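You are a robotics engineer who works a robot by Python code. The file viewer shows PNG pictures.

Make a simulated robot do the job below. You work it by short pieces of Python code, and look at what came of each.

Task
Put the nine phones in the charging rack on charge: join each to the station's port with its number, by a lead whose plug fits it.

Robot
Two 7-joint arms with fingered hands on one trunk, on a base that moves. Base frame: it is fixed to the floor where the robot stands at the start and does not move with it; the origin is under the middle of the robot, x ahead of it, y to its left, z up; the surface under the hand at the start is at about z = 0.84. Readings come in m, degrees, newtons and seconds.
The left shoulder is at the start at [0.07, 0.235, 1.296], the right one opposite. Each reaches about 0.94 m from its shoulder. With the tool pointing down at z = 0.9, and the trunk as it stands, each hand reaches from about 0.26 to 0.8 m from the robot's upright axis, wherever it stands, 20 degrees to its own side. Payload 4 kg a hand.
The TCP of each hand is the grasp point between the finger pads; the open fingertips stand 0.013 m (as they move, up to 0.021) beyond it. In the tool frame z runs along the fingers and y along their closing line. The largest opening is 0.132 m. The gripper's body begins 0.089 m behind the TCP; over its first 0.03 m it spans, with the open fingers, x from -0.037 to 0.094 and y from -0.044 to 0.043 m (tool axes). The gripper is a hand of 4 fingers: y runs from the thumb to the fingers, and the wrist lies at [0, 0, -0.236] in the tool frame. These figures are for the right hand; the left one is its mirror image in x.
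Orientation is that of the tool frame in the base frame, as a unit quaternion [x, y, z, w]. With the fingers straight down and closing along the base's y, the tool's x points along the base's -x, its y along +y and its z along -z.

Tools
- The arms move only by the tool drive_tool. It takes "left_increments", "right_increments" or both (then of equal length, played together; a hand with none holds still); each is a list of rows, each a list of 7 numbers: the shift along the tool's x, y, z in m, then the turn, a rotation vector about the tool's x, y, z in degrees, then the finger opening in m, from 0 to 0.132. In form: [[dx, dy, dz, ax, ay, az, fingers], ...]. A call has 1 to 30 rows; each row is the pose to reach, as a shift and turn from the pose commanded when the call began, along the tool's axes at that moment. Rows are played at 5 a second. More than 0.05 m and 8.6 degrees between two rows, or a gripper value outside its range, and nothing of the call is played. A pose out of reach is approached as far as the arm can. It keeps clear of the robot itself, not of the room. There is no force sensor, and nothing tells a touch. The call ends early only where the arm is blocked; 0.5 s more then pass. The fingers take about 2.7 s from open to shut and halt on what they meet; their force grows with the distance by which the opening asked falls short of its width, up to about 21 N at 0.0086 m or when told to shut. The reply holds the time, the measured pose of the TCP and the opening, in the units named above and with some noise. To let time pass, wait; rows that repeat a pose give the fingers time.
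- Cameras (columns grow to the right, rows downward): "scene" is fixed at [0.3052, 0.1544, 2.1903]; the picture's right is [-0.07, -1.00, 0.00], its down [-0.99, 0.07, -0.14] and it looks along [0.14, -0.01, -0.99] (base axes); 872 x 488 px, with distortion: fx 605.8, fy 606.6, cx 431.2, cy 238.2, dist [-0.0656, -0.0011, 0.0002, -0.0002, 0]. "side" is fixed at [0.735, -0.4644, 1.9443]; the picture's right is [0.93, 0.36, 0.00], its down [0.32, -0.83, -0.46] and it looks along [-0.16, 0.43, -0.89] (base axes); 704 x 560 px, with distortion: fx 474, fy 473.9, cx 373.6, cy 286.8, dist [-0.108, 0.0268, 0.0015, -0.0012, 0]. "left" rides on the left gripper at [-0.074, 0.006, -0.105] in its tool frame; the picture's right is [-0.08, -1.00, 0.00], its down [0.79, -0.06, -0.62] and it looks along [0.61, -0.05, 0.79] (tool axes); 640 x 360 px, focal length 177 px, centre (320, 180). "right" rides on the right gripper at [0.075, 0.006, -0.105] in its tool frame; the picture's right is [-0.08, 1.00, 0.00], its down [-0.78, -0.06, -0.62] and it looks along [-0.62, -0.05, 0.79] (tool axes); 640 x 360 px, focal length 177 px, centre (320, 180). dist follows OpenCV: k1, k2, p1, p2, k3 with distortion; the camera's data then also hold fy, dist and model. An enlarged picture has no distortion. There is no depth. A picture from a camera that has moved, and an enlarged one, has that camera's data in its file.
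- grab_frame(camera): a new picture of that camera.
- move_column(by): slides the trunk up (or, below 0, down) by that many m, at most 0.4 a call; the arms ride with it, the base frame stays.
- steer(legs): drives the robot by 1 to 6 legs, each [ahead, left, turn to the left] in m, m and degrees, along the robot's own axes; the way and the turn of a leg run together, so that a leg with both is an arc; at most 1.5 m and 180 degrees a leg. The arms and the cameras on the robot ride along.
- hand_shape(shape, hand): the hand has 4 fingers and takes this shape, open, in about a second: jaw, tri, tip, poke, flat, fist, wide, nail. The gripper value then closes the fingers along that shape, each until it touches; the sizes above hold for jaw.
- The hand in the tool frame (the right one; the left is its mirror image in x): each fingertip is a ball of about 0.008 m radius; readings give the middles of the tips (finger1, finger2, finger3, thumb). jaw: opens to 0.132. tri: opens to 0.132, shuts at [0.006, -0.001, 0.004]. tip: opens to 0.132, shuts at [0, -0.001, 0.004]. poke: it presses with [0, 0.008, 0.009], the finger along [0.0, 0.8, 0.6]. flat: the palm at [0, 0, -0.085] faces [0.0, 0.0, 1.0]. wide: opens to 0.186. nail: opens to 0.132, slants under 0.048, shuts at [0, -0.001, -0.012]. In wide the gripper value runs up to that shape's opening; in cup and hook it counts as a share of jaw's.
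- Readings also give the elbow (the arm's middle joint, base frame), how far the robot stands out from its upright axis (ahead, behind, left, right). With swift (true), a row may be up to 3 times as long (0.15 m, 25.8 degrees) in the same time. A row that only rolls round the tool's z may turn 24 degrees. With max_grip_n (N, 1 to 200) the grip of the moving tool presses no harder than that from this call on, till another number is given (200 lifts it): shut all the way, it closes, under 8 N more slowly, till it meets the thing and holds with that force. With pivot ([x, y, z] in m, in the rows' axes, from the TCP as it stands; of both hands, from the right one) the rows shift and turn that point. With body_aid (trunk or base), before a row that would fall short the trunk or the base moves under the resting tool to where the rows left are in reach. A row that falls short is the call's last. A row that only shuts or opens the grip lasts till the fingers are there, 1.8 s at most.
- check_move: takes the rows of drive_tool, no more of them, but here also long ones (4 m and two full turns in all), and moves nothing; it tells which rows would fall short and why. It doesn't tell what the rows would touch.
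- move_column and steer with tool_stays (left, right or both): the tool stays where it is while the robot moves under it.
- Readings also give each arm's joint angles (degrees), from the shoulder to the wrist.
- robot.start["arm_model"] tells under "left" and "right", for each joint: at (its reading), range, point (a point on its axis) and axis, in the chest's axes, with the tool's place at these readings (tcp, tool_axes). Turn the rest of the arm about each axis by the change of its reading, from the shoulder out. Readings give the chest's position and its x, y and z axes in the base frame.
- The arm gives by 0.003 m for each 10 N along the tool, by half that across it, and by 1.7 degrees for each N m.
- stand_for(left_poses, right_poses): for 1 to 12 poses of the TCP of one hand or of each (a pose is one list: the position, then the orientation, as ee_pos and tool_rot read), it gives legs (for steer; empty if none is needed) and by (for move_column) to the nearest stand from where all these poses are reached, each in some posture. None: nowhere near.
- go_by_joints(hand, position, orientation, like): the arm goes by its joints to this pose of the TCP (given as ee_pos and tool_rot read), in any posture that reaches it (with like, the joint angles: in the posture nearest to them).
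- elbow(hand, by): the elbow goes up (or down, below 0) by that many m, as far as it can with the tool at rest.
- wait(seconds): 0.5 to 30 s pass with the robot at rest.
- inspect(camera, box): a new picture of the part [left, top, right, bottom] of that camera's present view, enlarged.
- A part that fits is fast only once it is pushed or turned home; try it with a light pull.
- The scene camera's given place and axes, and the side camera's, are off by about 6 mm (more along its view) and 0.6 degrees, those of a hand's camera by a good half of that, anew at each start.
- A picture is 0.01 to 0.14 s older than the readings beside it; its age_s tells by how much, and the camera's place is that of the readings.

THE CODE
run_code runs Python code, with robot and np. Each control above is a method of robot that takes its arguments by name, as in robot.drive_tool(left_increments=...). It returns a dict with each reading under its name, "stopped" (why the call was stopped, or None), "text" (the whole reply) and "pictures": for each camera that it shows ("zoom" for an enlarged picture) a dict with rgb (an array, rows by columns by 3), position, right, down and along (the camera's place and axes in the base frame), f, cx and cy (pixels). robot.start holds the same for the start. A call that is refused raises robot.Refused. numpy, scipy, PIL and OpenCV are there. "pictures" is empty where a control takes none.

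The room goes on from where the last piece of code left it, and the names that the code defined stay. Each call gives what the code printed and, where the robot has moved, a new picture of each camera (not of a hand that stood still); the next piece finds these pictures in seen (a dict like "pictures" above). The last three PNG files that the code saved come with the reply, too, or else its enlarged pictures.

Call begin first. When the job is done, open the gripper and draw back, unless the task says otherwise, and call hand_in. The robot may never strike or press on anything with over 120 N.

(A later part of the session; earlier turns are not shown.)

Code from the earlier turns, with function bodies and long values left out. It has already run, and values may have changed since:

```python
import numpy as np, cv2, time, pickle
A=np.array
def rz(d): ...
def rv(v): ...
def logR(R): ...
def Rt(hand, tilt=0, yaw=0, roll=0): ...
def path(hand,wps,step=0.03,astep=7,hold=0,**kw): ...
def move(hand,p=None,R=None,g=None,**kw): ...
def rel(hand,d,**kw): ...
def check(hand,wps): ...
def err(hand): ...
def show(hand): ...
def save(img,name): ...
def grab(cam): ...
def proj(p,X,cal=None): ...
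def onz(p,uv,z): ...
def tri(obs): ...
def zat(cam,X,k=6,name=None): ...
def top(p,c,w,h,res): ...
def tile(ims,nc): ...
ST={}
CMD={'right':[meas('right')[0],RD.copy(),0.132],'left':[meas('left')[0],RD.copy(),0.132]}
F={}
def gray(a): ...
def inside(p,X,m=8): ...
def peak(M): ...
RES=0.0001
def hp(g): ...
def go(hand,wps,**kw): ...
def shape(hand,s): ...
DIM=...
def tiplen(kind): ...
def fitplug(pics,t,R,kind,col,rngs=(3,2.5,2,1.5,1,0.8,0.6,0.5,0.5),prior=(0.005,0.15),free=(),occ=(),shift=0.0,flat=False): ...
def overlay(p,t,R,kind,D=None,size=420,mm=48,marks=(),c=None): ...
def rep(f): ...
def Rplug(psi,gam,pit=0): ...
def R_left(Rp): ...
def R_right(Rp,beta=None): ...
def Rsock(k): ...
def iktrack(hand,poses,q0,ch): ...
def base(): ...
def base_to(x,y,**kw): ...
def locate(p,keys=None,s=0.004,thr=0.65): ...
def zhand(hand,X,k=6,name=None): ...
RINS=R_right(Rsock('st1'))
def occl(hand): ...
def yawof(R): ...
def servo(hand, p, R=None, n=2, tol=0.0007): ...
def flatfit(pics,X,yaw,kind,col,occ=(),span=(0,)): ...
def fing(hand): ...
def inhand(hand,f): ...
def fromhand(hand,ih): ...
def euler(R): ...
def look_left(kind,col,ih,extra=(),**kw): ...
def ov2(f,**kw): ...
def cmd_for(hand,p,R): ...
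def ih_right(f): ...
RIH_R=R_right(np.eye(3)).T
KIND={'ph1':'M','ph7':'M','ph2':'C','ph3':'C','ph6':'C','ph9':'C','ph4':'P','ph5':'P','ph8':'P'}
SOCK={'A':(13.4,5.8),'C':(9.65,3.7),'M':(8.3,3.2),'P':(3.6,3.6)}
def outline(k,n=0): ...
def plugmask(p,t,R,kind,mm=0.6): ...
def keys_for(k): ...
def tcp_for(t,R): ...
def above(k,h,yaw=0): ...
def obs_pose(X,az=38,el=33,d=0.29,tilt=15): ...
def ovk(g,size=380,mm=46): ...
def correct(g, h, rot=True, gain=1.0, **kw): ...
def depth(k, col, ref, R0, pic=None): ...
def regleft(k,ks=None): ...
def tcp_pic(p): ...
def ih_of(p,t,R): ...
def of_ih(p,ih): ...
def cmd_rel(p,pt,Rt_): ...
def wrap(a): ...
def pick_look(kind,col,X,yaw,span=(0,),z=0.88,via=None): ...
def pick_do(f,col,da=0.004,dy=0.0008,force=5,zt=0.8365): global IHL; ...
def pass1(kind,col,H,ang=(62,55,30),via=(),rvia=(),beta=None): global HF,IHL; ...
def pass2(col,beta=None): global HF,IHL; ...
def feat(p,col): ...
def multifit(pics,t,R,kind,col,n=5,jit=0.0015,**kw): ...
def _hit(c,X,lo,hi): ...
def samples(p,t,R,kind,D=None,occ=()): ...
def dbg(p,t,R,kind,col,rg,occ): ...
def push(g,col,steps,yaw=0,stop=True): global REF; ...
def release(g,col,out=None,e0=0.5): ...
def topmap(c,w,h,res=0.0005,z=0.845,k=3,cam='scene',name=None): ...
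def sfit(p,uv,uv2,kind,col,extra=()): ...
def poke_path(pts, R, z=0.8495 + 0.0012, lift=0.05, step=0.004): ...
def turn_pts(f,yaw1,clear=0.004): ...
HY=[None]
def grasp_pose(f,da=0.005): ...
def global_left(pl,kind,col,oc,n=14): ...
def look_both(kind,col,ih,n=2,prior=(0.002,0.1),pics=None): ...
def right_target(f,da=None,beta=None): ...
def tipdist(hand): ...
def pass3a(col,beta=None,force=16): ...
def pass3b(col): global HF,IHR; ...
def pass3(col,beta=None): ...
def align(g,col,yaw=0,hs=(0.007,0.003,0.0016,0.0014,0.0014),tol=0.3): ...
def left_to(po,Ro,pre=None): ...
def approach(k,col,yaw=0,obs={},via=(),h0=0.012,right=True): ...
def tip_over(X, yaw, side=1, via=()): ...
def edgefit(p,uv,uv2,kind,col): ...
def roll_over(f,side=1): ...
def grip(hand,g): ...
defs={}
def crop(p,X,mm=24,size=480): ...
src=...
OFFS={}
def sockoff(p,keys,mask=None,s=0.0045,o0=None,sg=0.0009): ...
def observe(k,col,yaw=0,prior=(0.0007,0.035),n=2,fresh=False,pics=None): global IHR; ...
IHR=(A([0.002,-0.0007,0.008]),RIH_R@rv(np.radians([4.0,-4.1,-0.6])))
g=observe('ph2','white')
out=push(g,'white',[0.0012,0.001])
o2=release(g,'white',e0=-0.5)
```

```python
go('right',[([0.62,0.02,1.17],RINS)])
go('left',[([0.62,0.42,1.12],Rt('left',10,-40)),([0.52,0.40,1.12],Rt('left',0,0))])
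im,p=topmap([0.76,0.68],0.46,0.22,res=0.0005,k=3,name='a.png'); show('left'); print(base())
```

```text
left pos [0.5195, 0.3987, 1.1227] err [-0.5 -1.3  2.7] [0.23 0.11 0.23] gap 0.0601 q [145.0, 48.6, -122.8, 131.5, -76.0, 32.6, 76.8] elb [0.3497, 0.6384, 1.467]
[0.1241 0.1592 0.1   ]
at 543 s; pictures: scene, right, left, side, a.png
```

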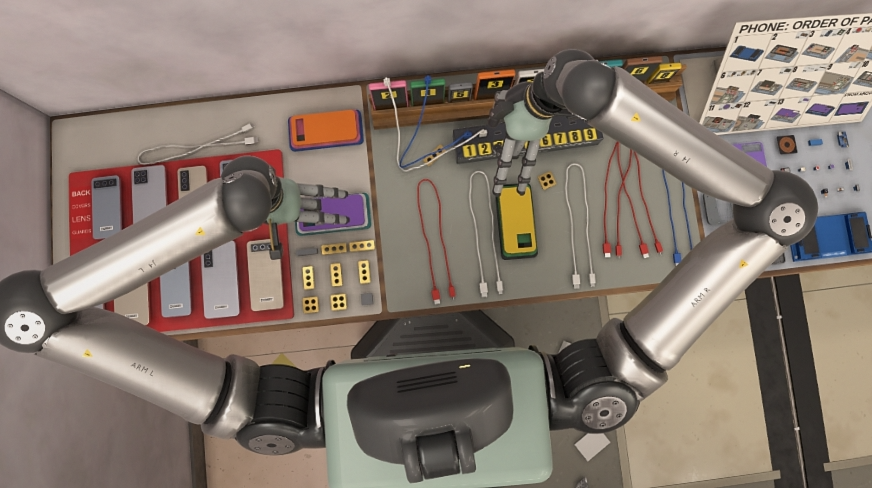

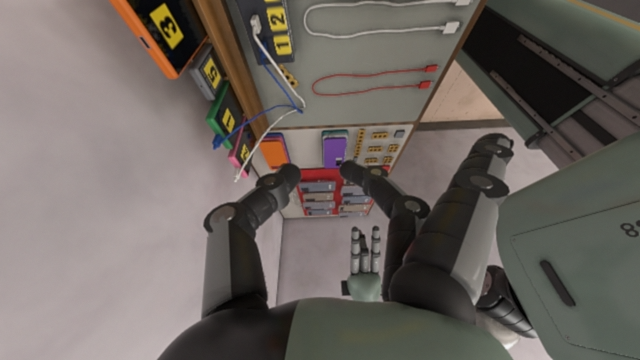

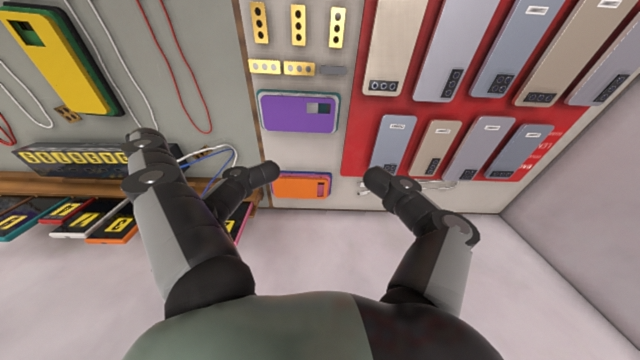

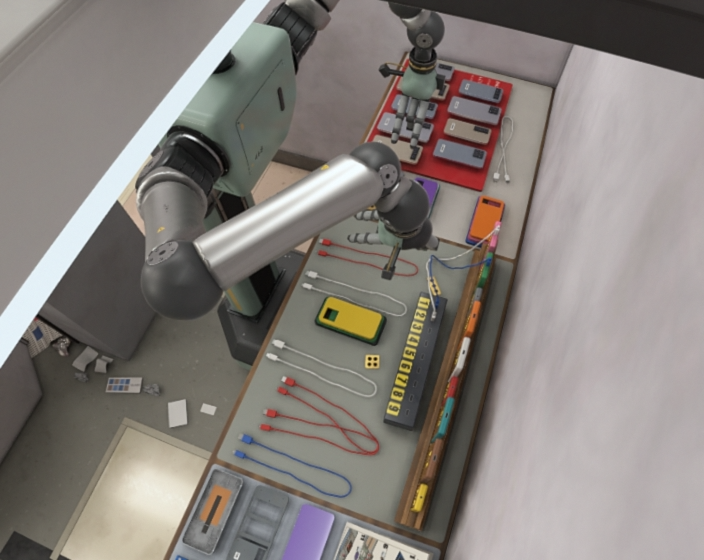

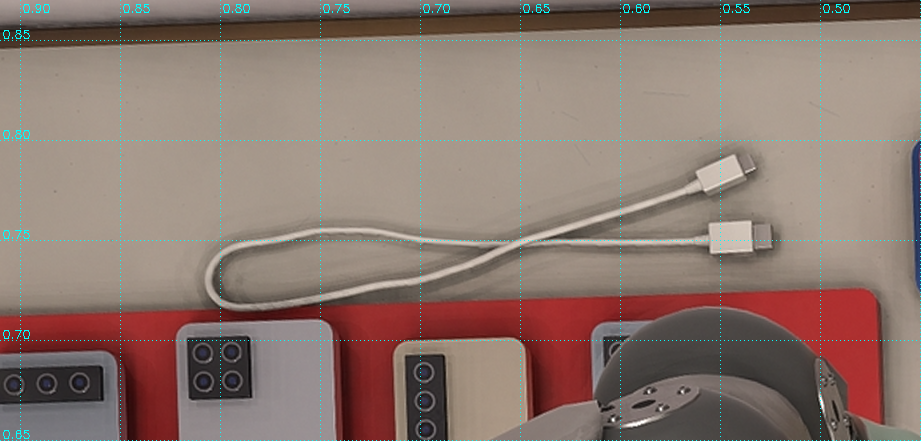

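```python
go('right',[([0.56,-0.05,1.19],RINS)])
base_to(0.125,0.33)
print(check('left',[([0.68,0.52,1.02],Rt('left',0,0)),([0.72,0.505,0.95],Rt('left',0,90)),([0.74,0.505,0.836],Rt('left',0,90))]))
go('left',[([0.72,0.52,0.98],Rt('left',0,0))]); show('left')
p1=zhand('left',[0.76,0.53,0.845],3); save(p1['rgb'],'a.png')
p2=zat('side',[0.74,0.50,0.845],6); save(p2['rgb'],'b.png')
```

```text
base [0.1244 0.3288 0.2   ] [0.503, 0.288, 0.564, 0.579]
every row is in reach
left fingertips at the last pose, as now bent (base frame): [[0.841, 0.482, 0.847], [0.777, 0.505, 0.838], [0.842, 0.528, 0.847], [0.699, 0.505, 0.839]]
left pos [0.7199, 0.5197, 0.9801] err [-0.1 -0.3  0.1] [0.23 0.34 0.11] gap 0.0601 q [114.5, 23.1, -126.8, 87.2, -65.1, 23.4, 61.8] elb [0.503, 0.6824, 1.3881]
at 549 s; pictures: scene, right, left, side, a.png, b.png
```

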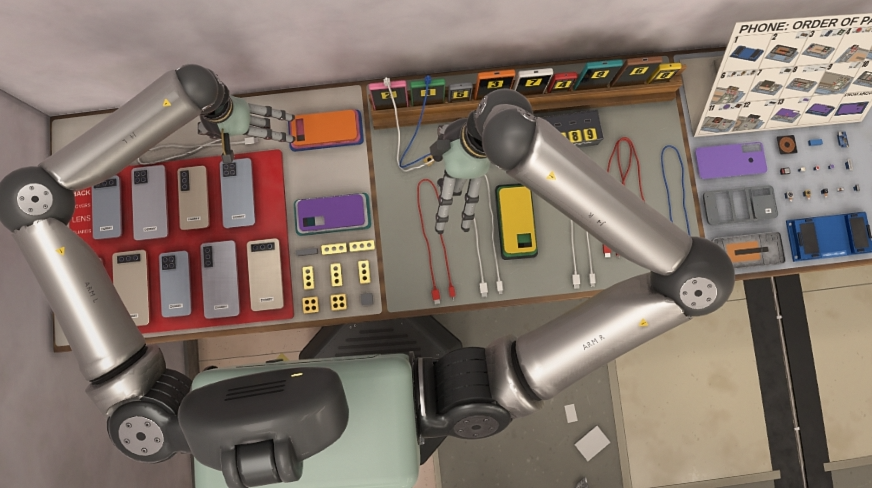

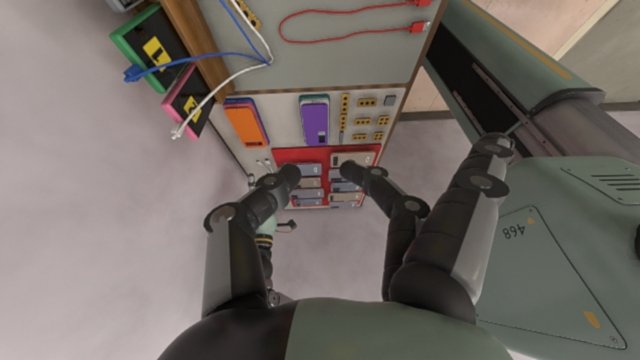

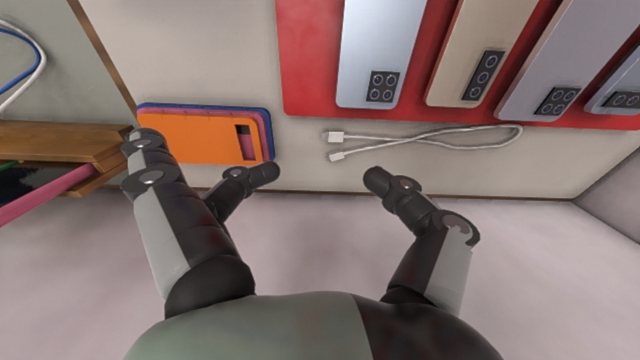

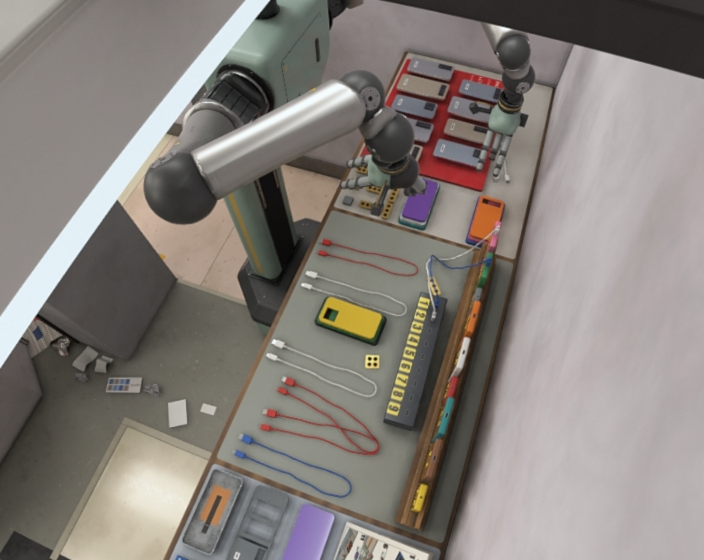

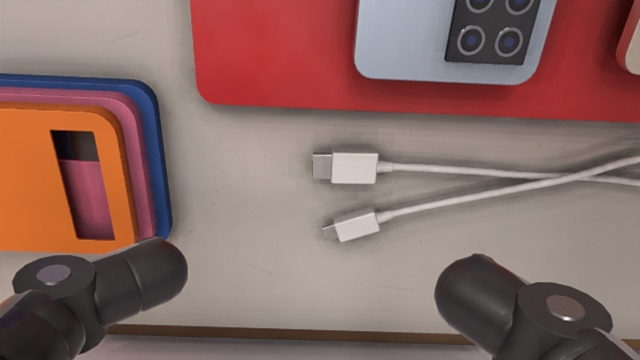

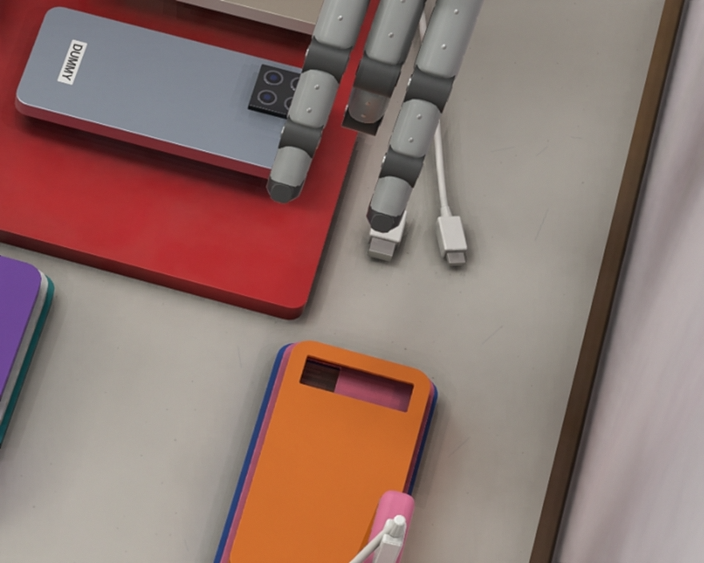

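```python
fC=sfit(p1,(357,224),(328,232),'C','white'); fA=sfit(p1,(355,166),(318,165),'A','white')
print([onz(p1,uv,0.841) for uv in [(200,333),(600,345),(620,175)]])
shape('left','jaw'); move('left',g=0.017,hold=1); print(ST['r']['left_fingertips'])
yw=yawof(fC['R']); Rg=Rt('left',0,wrap(yw-180)); print(yw)
go('left',[([0.74,0.53,0.96],Rt('left',0,55)),([0.765,0.545,0.92],Rg),([fC['t'][0],fC['t'][1],0.885],Rg)],step=0.015); show('left'); print(ST['r']['left_fingertips'])
pl=zhand('left',fC['t'],4); fC2=flatfit([pl],fC['t'],yw,'C','white',occ=occl('left')); print(fC2['t'],yawof(fC2['R']),rep(fC2))
save(overlay(pl,fC2['t'],fC2['R'],'C',size=500,mm=90),'a.png')
```

```text
C [0.7831 0.5505 0.845 ] -67.0 good 85/125 rms 0.08 sd [0.2  0.1  0.3  0.17 0.17 0.58]
A [0.7511 0.5448 0.8448] -86.8 good 77/126 rms 0.13 sd [0.16 0.11 0.29 0.17 0.17 0.47]
[array([0.8685, 0.4647, 0.841 ]), array([0.8605, 0.7165, 0.841 ]), array([0.7477, 0.6788, 0.841 ])]
[[-0.0231, 0.0161, 0.0054], [-0.0003, 0.0159, 0.0049], [0.0232, 0.016, 0.0055], [-0.0002, -0.0184, 0.0027]]
-66.97245196690605
left pos [0.7816, 0.5506, 0.8853] err [-1.5  0.1  0.3] [-0.1   0.06  0.23] gap 0.0174 q [93.1, 20.5, -114.3, 59.6, -71.3, 13.8, 153.9] elb [0.5319, 0.659, 1.2795]
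[[-0.0231, 0.0161, 0.0054], [-0.0003, 0.0159, 0.0049], [0.0232, 0.016, 0.0055], [0.0006, -0.0175, 0.0035]]
[0.7816 0.5507 0.8457] -66.65520235692611 good 92/97 rms 0.08 sd [0.07 0.12 0.25 0.17 0.17 0.17]
at 559 s; pictures: scene, left, side, a.png
```

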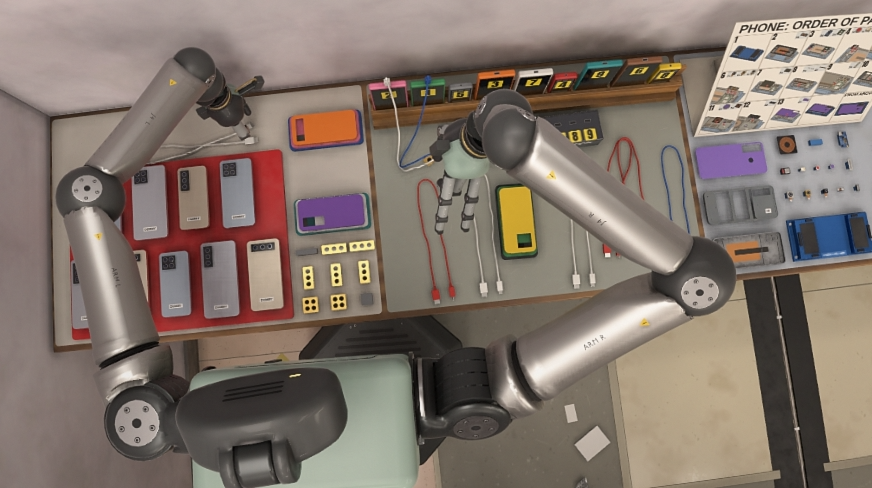

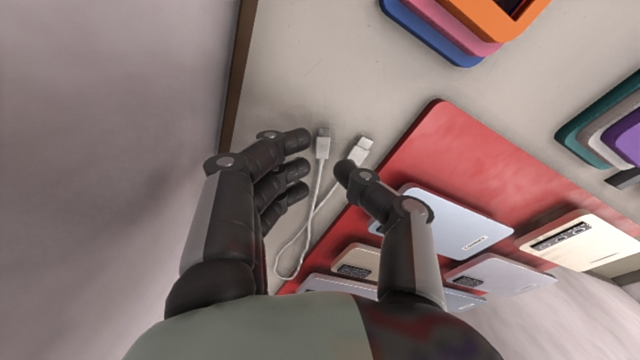

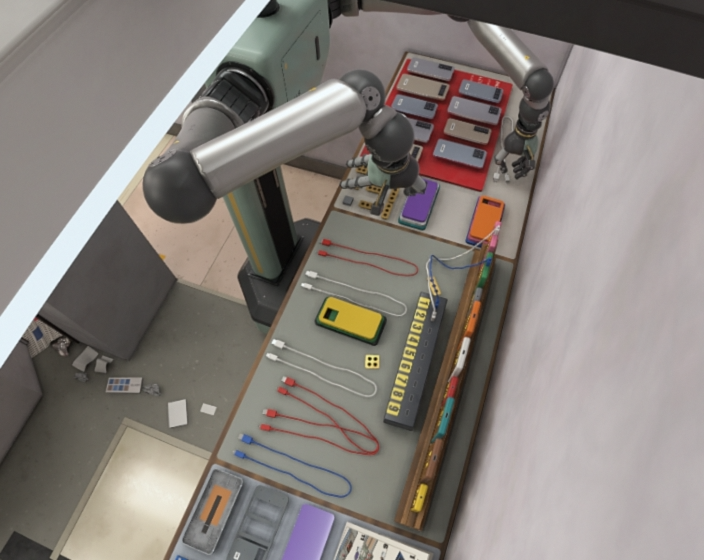

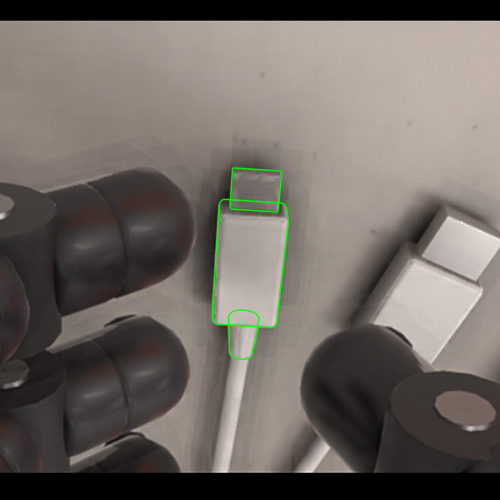

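```python
gp=fC2['t']+Rg[:,1]*0.0022; pc,_=cmd_rel(pl,gp,Rg); print(pc)
path('left',[([pc[0],pc[1],0.866],Rg),([pc[0],pc[1],0.8548],Rg)],step=0.006); print(fing('left'))
move('left',g=0.0,hold=3,max_grip_n=3); print(ST['r']['left_fingertips'])
ims=[zhand('left',fC2['t'],3)['rgb']]
z=0.8550
go('left',[([0.786,0.553,z],Rt('left',0,85)),([0.795,0.560,z],Rt('left',0,45)),([0.806,0.575,z],Rt('left',0,10)),([0.808,0.585,z],Rt('left',0,-10))],step=0.004,astep=4)
ims.append(zhand('left',[0.80,0.60,0.845],2)['rgb']); print(ST['r']['left_fingertips']); save(tile(ims,2),'a.png')
```

```text
[0.7839 0.551  0.8463]
pos [0.7835, 0.551, 0.855] f2 [-0.0003, 0.0159, 0.0049] th [-0.0006, -0.0178, 0.0034] gap 0.0174
[[-0.0227, 0.0069, 0.0031], [0.0001, 0.0121, 0.0047], [0.0234, 0.0064, 0.0043], [0.0002, -0.0141, 0.0035]]
[[-0.0227, 0.0069, 0.0031], [0.0, 0.0136, 0.006], [0.0234, 0.0064, 0.0043], [0.0, -0.0124, 0.0035]]
at 569 s; pictures: scene, left, side, a.png
```

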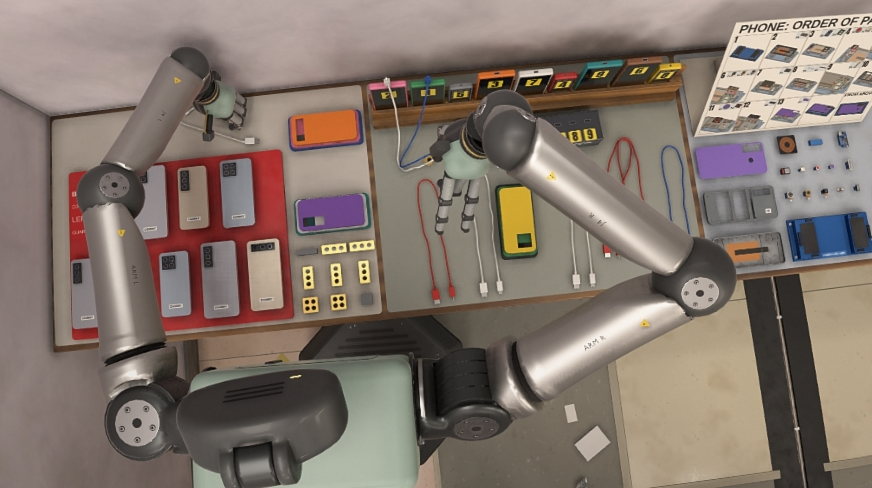

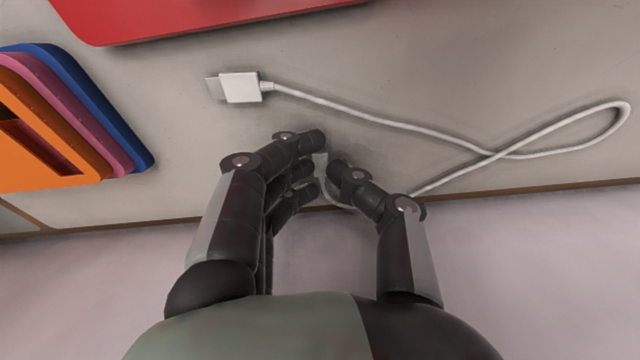

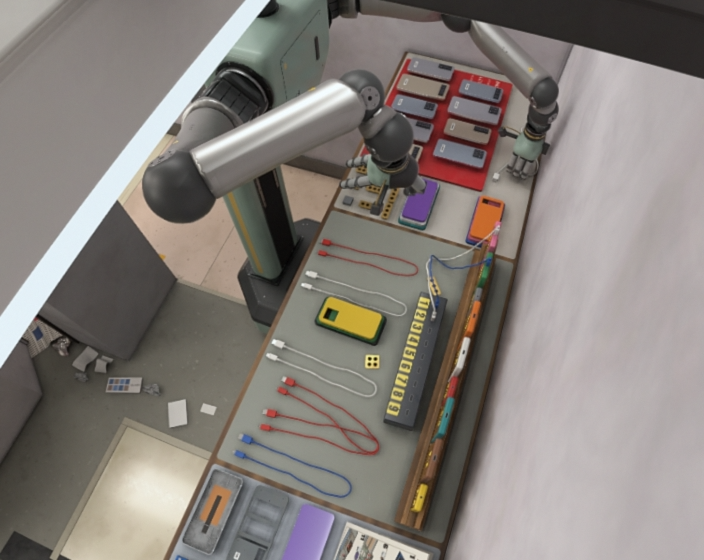

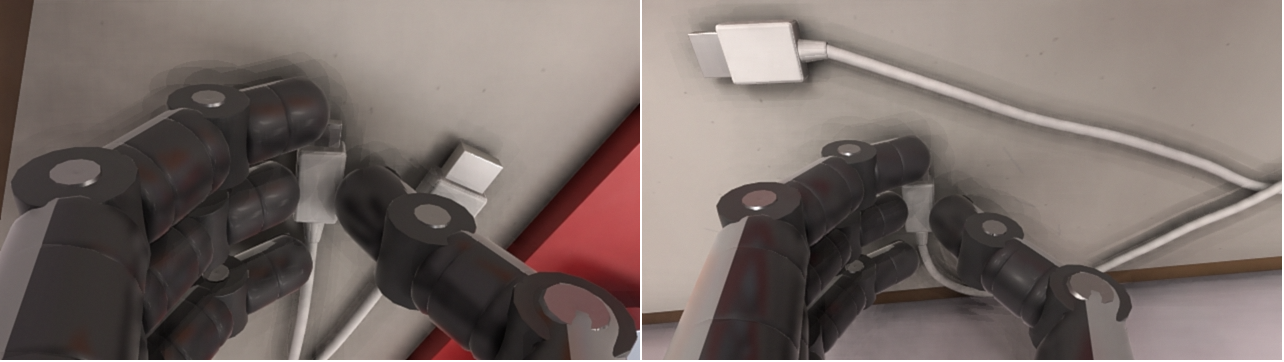

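```python
go('left',[([0.792,0.590,z],Rt('left',0,-14))],step=0.004,astep=4)
move('left',g=0.022,hold=2); rel('left',[0,0,0.012],step=0.004); rel('left',[0,0,0.06])
move('left',[0.785,0.59,0.94],Rt('left',0,0))
shape('left','nail'); 
p1=zhand('left',[0.79,0.60,0.845],3); save(p1['rgb'],'a.png')
```

```text
at 576 s; pictures: scene, left, side, a.png
```

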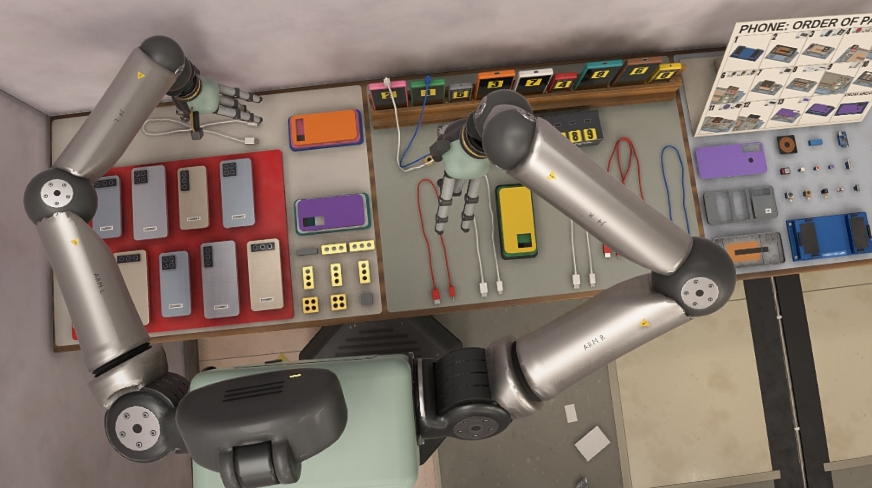

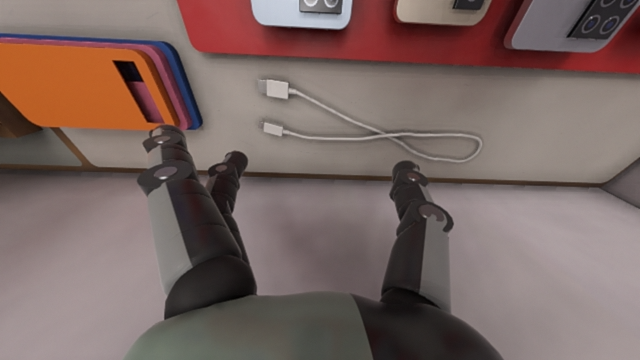

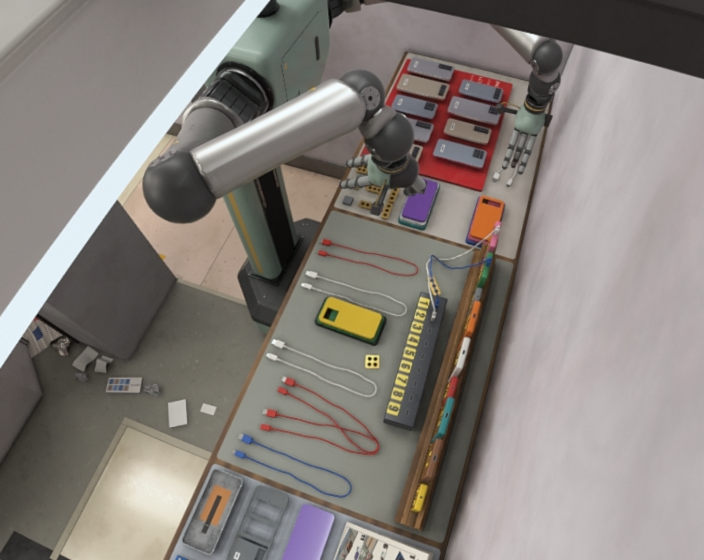

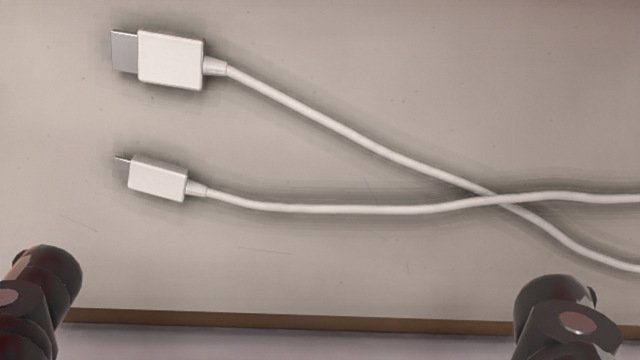

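```python
fC=sfit(p1,(158,178),(118,168),'C','white'); fA=sfit(p1,(170,58),(118,50),'A','white')
pf=grab('left'); im=np.ascontiguousarray(top(pf,A([0.78,0.65,0.843]),0.44,0.2,0.0005))
def grid(im,c,w,h,res,st=0.05):
    H_,W_=im.shape[:2]
    for x in np.arange(np.ceil((c[0]-h/2)/st)*st,c[0]+h/2,st):
        v=int(round((H_-1)/2-(x-c[0])/res)); im[min(v,H_-1),::4]=[0,255,255]; cv2.putText(im,'%.2f'%x,(2,v-2),0,0.4,(0,255,255),1)
    for y in np.arange(np.ceil((c[1]-w/2)/st)*st,c[1]+w/2,st):
        u=int(round((W_-1)/2-(y-c[1])/res)); im[::4,min(u,W_-1)]=[0,255,255]; cv2.putText(im,'%.2f'%y,(u+2,12),0,0.4,(0,255,255),1)
    return im
def hmap(p,c,w,h,res=0.0005,z=0.843): return grid(np.ascontiguousarray(top(p,A([c[0],c[1],z]),w,h,res)),c,w,h,res)
save(hmap(pf,[0.78,0.65],0.44,0.2),'a.png'); print(ST['r']['left_fingertips'])
```

```text
C [0.7936 0.5367 0.8449] -103.1 good 97/127 rms 0.11 sd [0.14 0.11 0.3  0.17 0.17 0.34]
A [0.7505 0.545  0.845 ] -95.2 good 117/166 rms 0.10 sd [0.08 0.09 0.29 0.17 0.17 0.21]
[[-0.0227, 0.0997, -0.0085], [0.0006, 0.0699, 0.0055], [0.0233, 0.099, -0.0091], [-0.0001, -0.0699, 0.006]]
at 576 s; pictures: a.png
```

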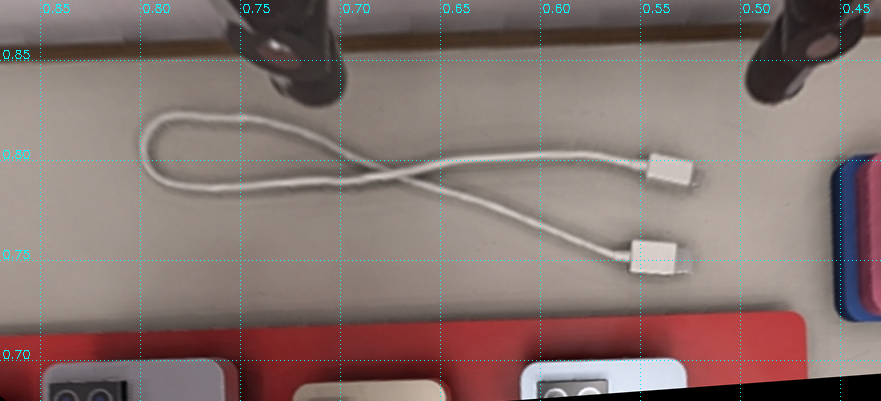

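```python
def jaw_take(f,col,psi=None,dy=0.001,open_=None,z=0.8548,force=3,da=0.0):
    kind=f['kind']; yw=yawof(f['R']); Rg=Rt('left',0,wrap(yw-180) if psi is None else psi)
    g=open_ or DIM[kind]['W']/1000+0.007
    go('left',[(np.r_[f['t'][:2],max(0.90,min(0.95,CMD['left'][0][2]))],Rg,g),(np.r_[f['t'][:2],0.885],Rg)],step=0.015)
    pl=zhand('left',f['t'],4); f2=flatfit([pl],f['t'],yw,kind,col,occ=occl('left')); print(f2['t'],yawof(f2['R']),rep(f2))
    pc,_=cmd_rel(pl,f2['t']+Rg[:,1]*dy+f2['R'][:,0]*da,Rg)
    path('left',[([pc[0],pc[1],0.866],Rg),([pc[0],pc[1],z],Rg)],step=0.006); print(fing('left'),err('left')[0])
    move('left',g=0.0,hold=3,max_grip_n=force); print(ST['r']['left_fingertips'])
    return f2
def jaw_drop(g=0.024,up=0.06):
    move('left',g=g,hold=2); rel('left',[0,0,0.012],step=0.004); rel('left',[0,0,up])
shape('left','jaw'); move('left',g=0.019,hold=1)
go('left',[([0.785,0.55,0.93],Rt('left',0,80))])
f2=jaw_take(fC,'white',psi=80)
go('left',[([0.798,0.57,0.855],Rt('left',0,86)),([0.803,0.60,0.855],Rt('left',0,90))],step=0.005,astep=4)
jaw_drop(0.018)
go('left',[([0.775,0.56,0.95],Rt('left',0,85))])
pf=grab('left'); p=zat('scene',[0.78,0.65,0.845],3); save(hmap(pf,[0.78,0.65],0.44,0.2),'a.png')
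```

```text
[0.792  0.5371 0.8452] -102.49066165645077 good 90/97 rms 0.08 sd [0.03 0.14 0.25 0.17 0.17 0.19]
pos [0.7929, 0.5367, 0.8545] f2 [0.0, 0.0175, 0.0052] th [-0.0004, -0.0197, 0.0026] gap 0.0197 [-0.2 -0.7 -0.3]
[[-0.0234, 0.004, 0.0062], [0.0002, 0.0132, 0.0064], [0.0227, 0.0041, 0.0064], [-0.0003, -0.0158, 0.0046]]
at 596 s; pictures: scene, left, side, a.png
```

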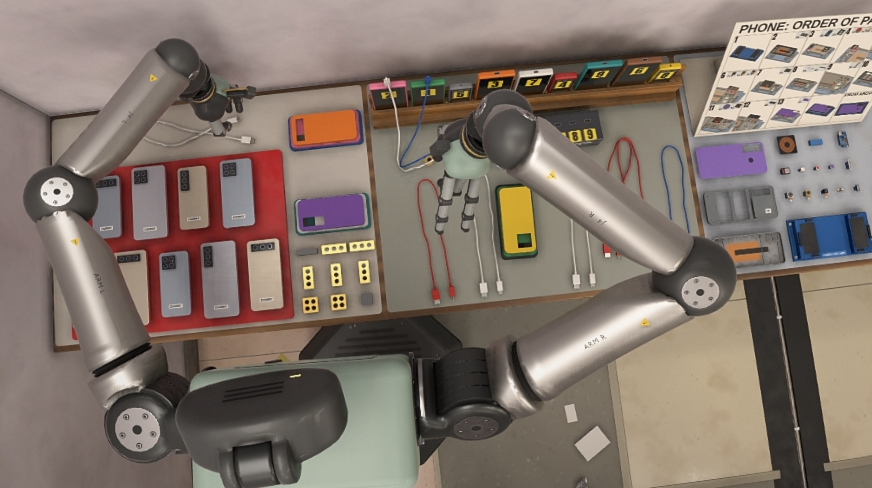

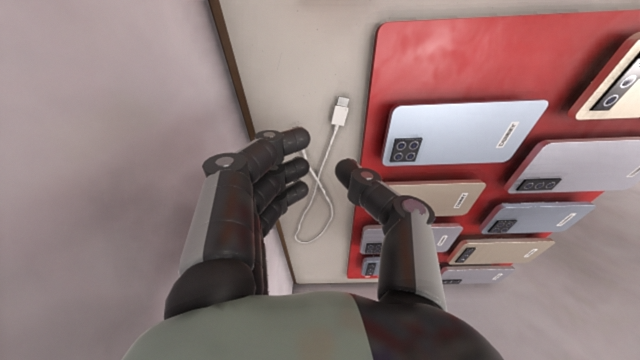

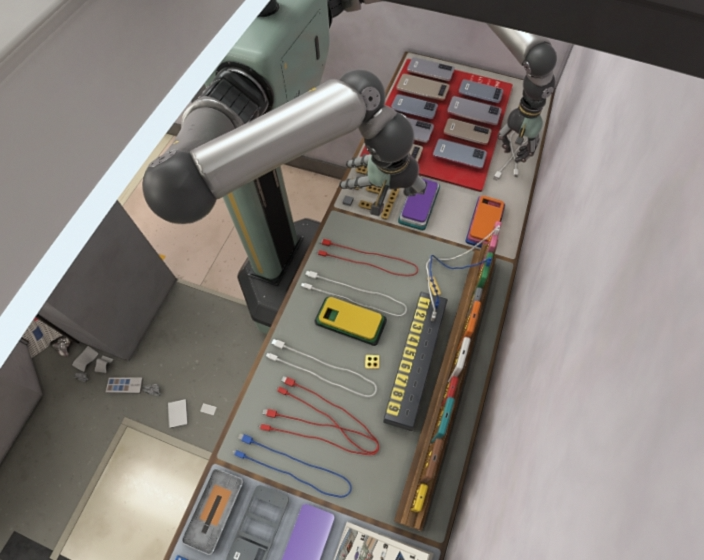

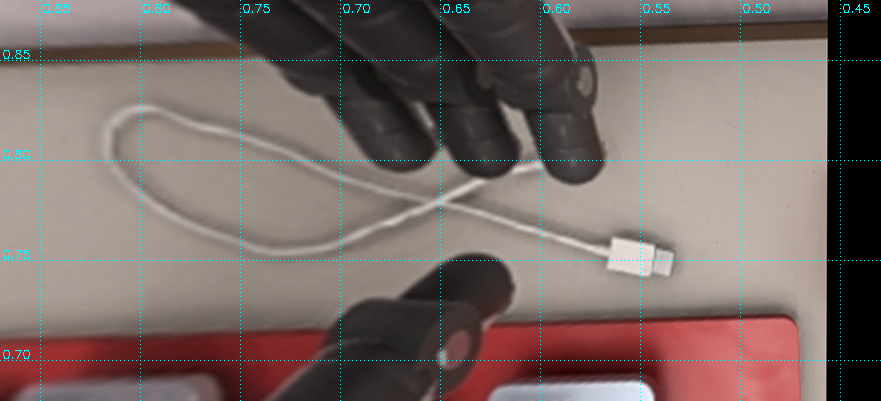

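```python
go('left',[([0.772,0.60,0.95],Rt('left',0,85))])
pf=grab('left'); save(hmap(pf,[0.78,0.60],0.3,0.2,res=0.0004),'a.png')
pl=zhand('left',[0.765,0.565,0.845],3); fA=flatfit([pl],[0.752,0.555],-100,'A','white'); print(fA['t'],yawof(fA['R']),rep(fA))
```

```text
[0.751  0.5534 0.8449] -101.4033984349949 good 99/137 rms 0.09 sd [0.06 0.04 0.27 0.17 0.17 0.2 ]
at 597 s; pictures: scene, left, side, a.png
```

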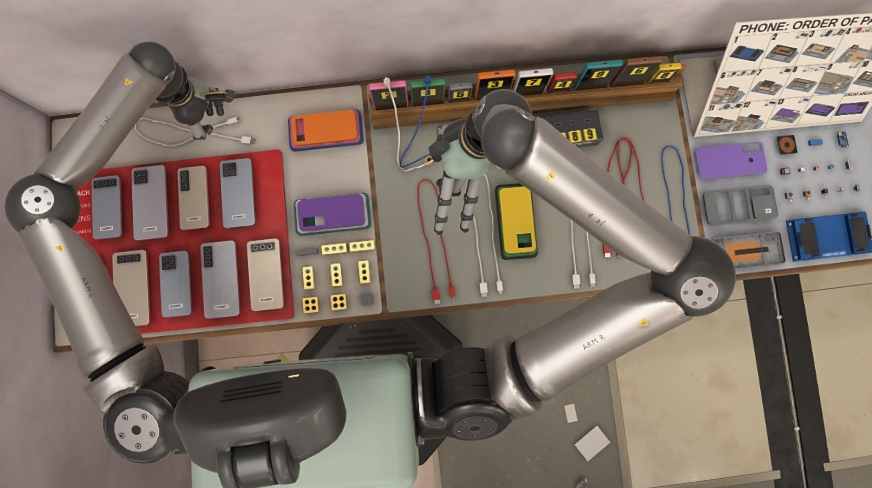

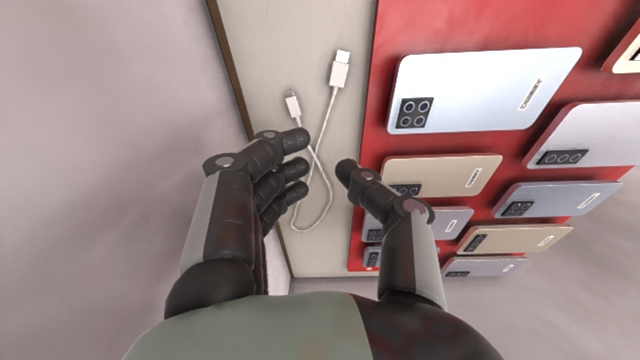

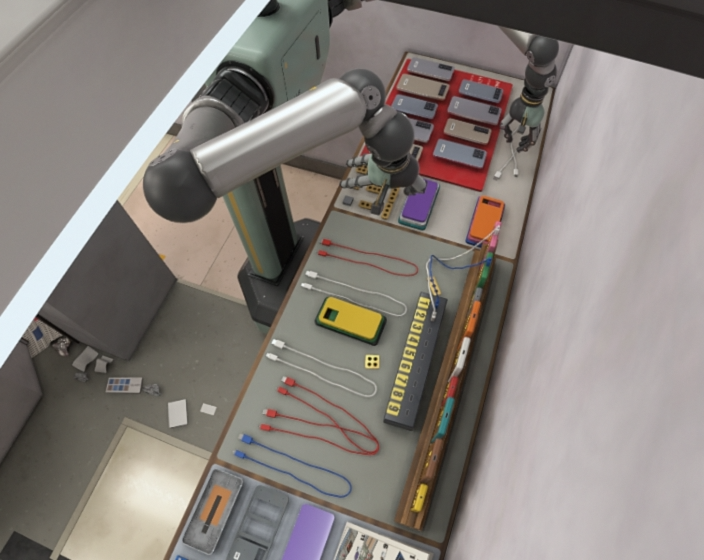

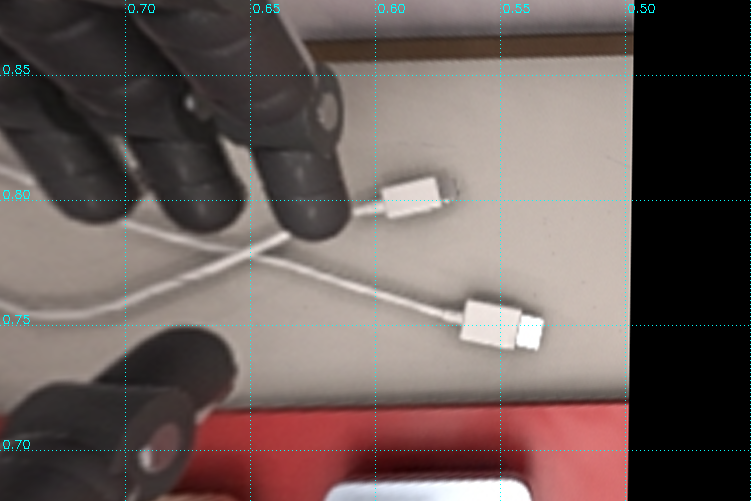

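```python
f2=jaw_take(fA,'white',dy=0.0028,open_=0.021)
go('left',[([0.762,0.560,0.855],Rt('left',0,66)),([0.775,0.583,0.855],Rt('left',0,45)),([0.764,0.573,0.855],Rt('left',0,36))],step=0.004,astep=4)
jaw_drop(0.024,0.05)
pl=zhand('left',[0.765,0.565,0.845],3); fA=flatfit([pl],[0.764,0.570],-130,'A','white',span=(-12,0,12,24),occ=occl('left')); print(fA['t'],yawof(fA['R']),rep(fA))
save(overlay(pl,fA['t'],fA['R'],'A',size=500,mm=110),'a.png')
```

```text
[0.7538 0.5526 0.8449] -101.09154346382432 good 99/125 rms 0.09 sd [0.04 0.15 0.25 0.17 0.17 0.16]
pos [0.7548, 0.5504, 0.855] f2 [0.0003, 0.0179, 0.0051] th [0.0001, -0.0201, 0.0042] gap 0.0193 [-1.7 -1.7  0.2]
[[-0.0233, 0.0095, 0.0064], [-0.0002, 0.014, 0.0066], [0.0228, 0.0079, 0.005], [0.0002, -0.0143, 0.0039]]
[0.7684 0.5735 0.844 ] -130.00749160189528 good 101/127 rms 0.12 sd [0.12 0.11 0.28 0.17 0.17 0.24]
at 610 s; pictures: scene, left, side, a.png
```

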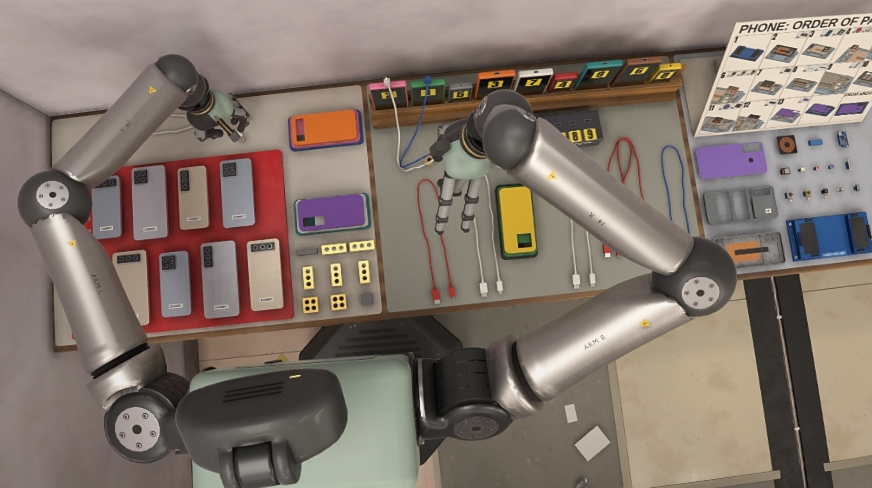

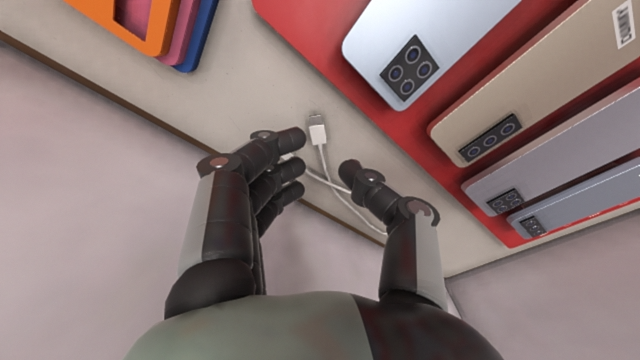

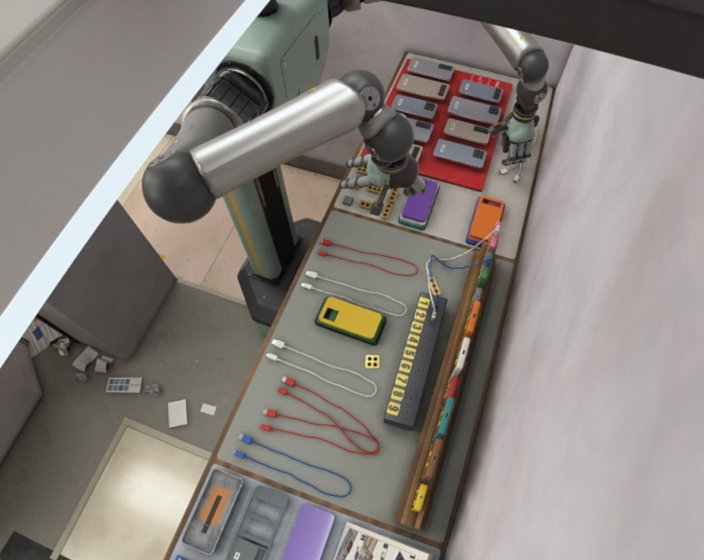

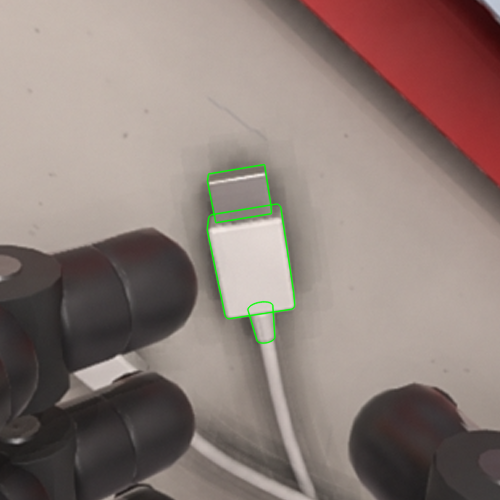

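```python
import inspect as I_
print([ (n,defs[n][0]) for n in defs if 'grasp' in n]); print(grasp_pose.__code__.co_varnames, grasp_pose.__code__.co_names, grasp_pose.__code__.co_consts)
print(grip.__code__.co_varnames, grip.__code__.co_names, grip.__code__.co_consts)
go('left',[([0.755,0.575,0.95],Rt('left',0,20))]); shape('left','nail'); grip('left',0.027)
go('left',[([0.762,0.573,0.93],Rt('left',0,38))])
pl=zhand('left',[0.78,0.565,0.845],3); fA=flatfit([pl],fA['t'],-130,'A','white',occ=occl('left')); fA['pics']=[pl]; fA['sh']=np.zeros((1,3)); print(fA['t'],yawof(fA['R']),rep(fA))
pf=grab('left'); save(hmap(pf,[0.785,0.57],0.26,0.2,res=0.0004),'a.png')
HY[0]=38; gp,Rg=grasp_pose(fA,0.004); print(gp,euler(Rg)); T=A(ST['r']['left_fingertips']); print(T@Rg.T+np.r_[gp[:2],0.836])
```

```text
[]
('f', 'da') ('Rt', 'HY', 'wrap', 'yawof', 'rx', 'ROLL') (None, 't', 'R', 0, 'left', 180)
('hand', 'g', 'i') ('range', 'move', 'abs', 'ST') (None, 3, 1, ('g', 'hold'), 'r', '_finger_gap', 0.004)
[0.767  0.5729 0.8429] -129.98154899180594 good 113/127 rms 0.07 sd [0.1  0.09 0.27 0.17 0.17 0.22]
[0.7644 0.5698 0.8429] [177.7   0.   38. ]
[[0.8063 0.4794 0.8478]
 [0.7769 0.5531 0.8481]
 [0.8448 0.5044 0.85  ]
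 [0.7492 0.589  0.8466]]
at 616 s; pictures: scene, left, side, a.png
```

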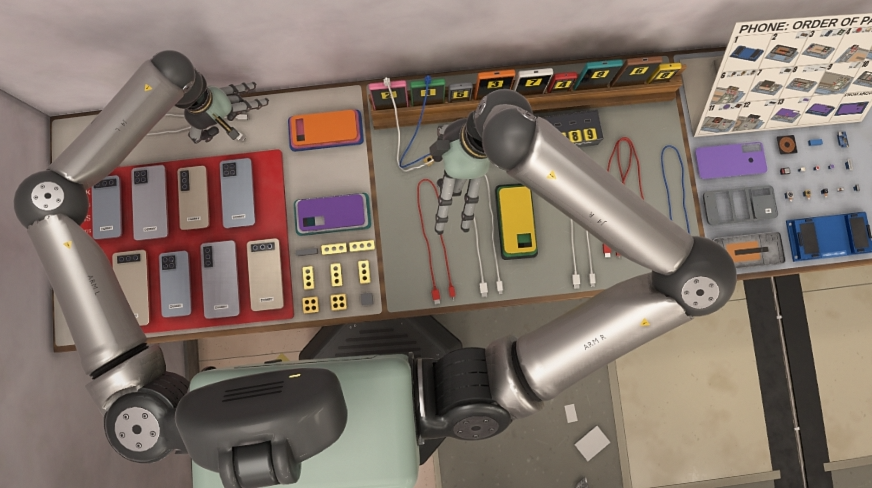

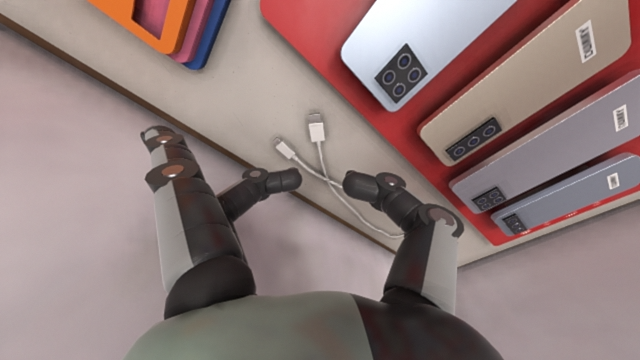

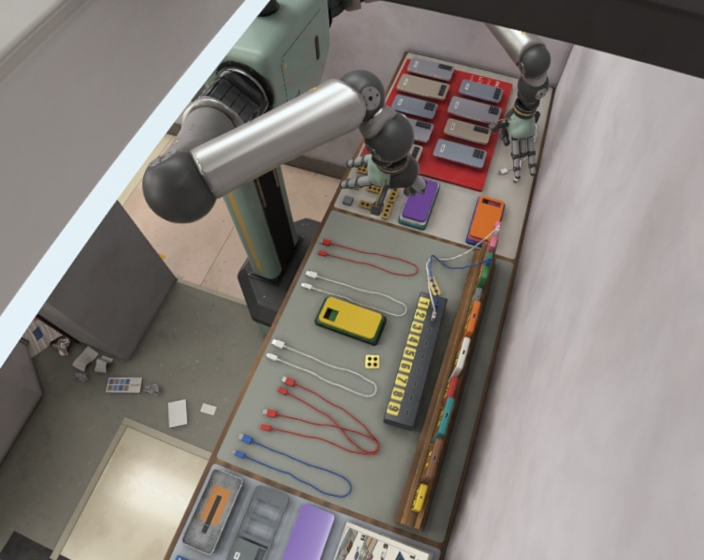

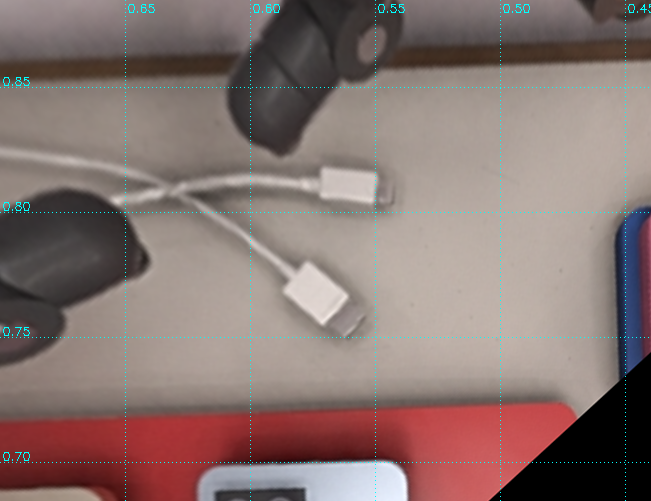

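```python
LIFT=[([0.745,0.585,0.98],Rt('left',0,20)),([0.73,0.59,1.12],Rt('left',0,-35)),([0.735,0.58,1.27],R_left(Rplug(100,35,0))),([0.735,0.54,1.42],R_left(Rplug(85,60,0)))]
print(check('left',[([0.764,0.57,0.836],Rg)]+LIFT))
ims=pick_do(fA,'white',zt=0.836); save(tile(ims,2),'a.png')
```

```text
every row is in reach
left fingertips at the last pose, as now bent (base frame): [[0.68, 0.567, 1.338], [0.714, 0.541, 1.406], [0.673, 0.522, 1.337], [0.736, 0.54, 1.446]]
fine [-1.0472  0.6275] good 111/122 rms 0.10 sd [0.1  0.09 0.2  0.17 0.16 0.16] zerr -0.7
pos [0.7647, 0.5704, 0.8371] f2 [-0.0004, 0.0213, -0.0113] th [0.0007, -0.0225, -0.0135] gap 0.0272
pos [0.7648, 0.5697, 0.8514] f2 [0.0002, 0.0111, -0.0108] th [0.0002, -0.0177, -0.0132] gap 0.011
in hand [ 1.8849 -2.5599 -8.0588] [-0.9 -4.4  7.1] good 95/95 rms 0.06 sd [0.21 0.19 0.36 0.59 0.45 0.22]
at 622 s; pictures: scene, left, side, a.png
```

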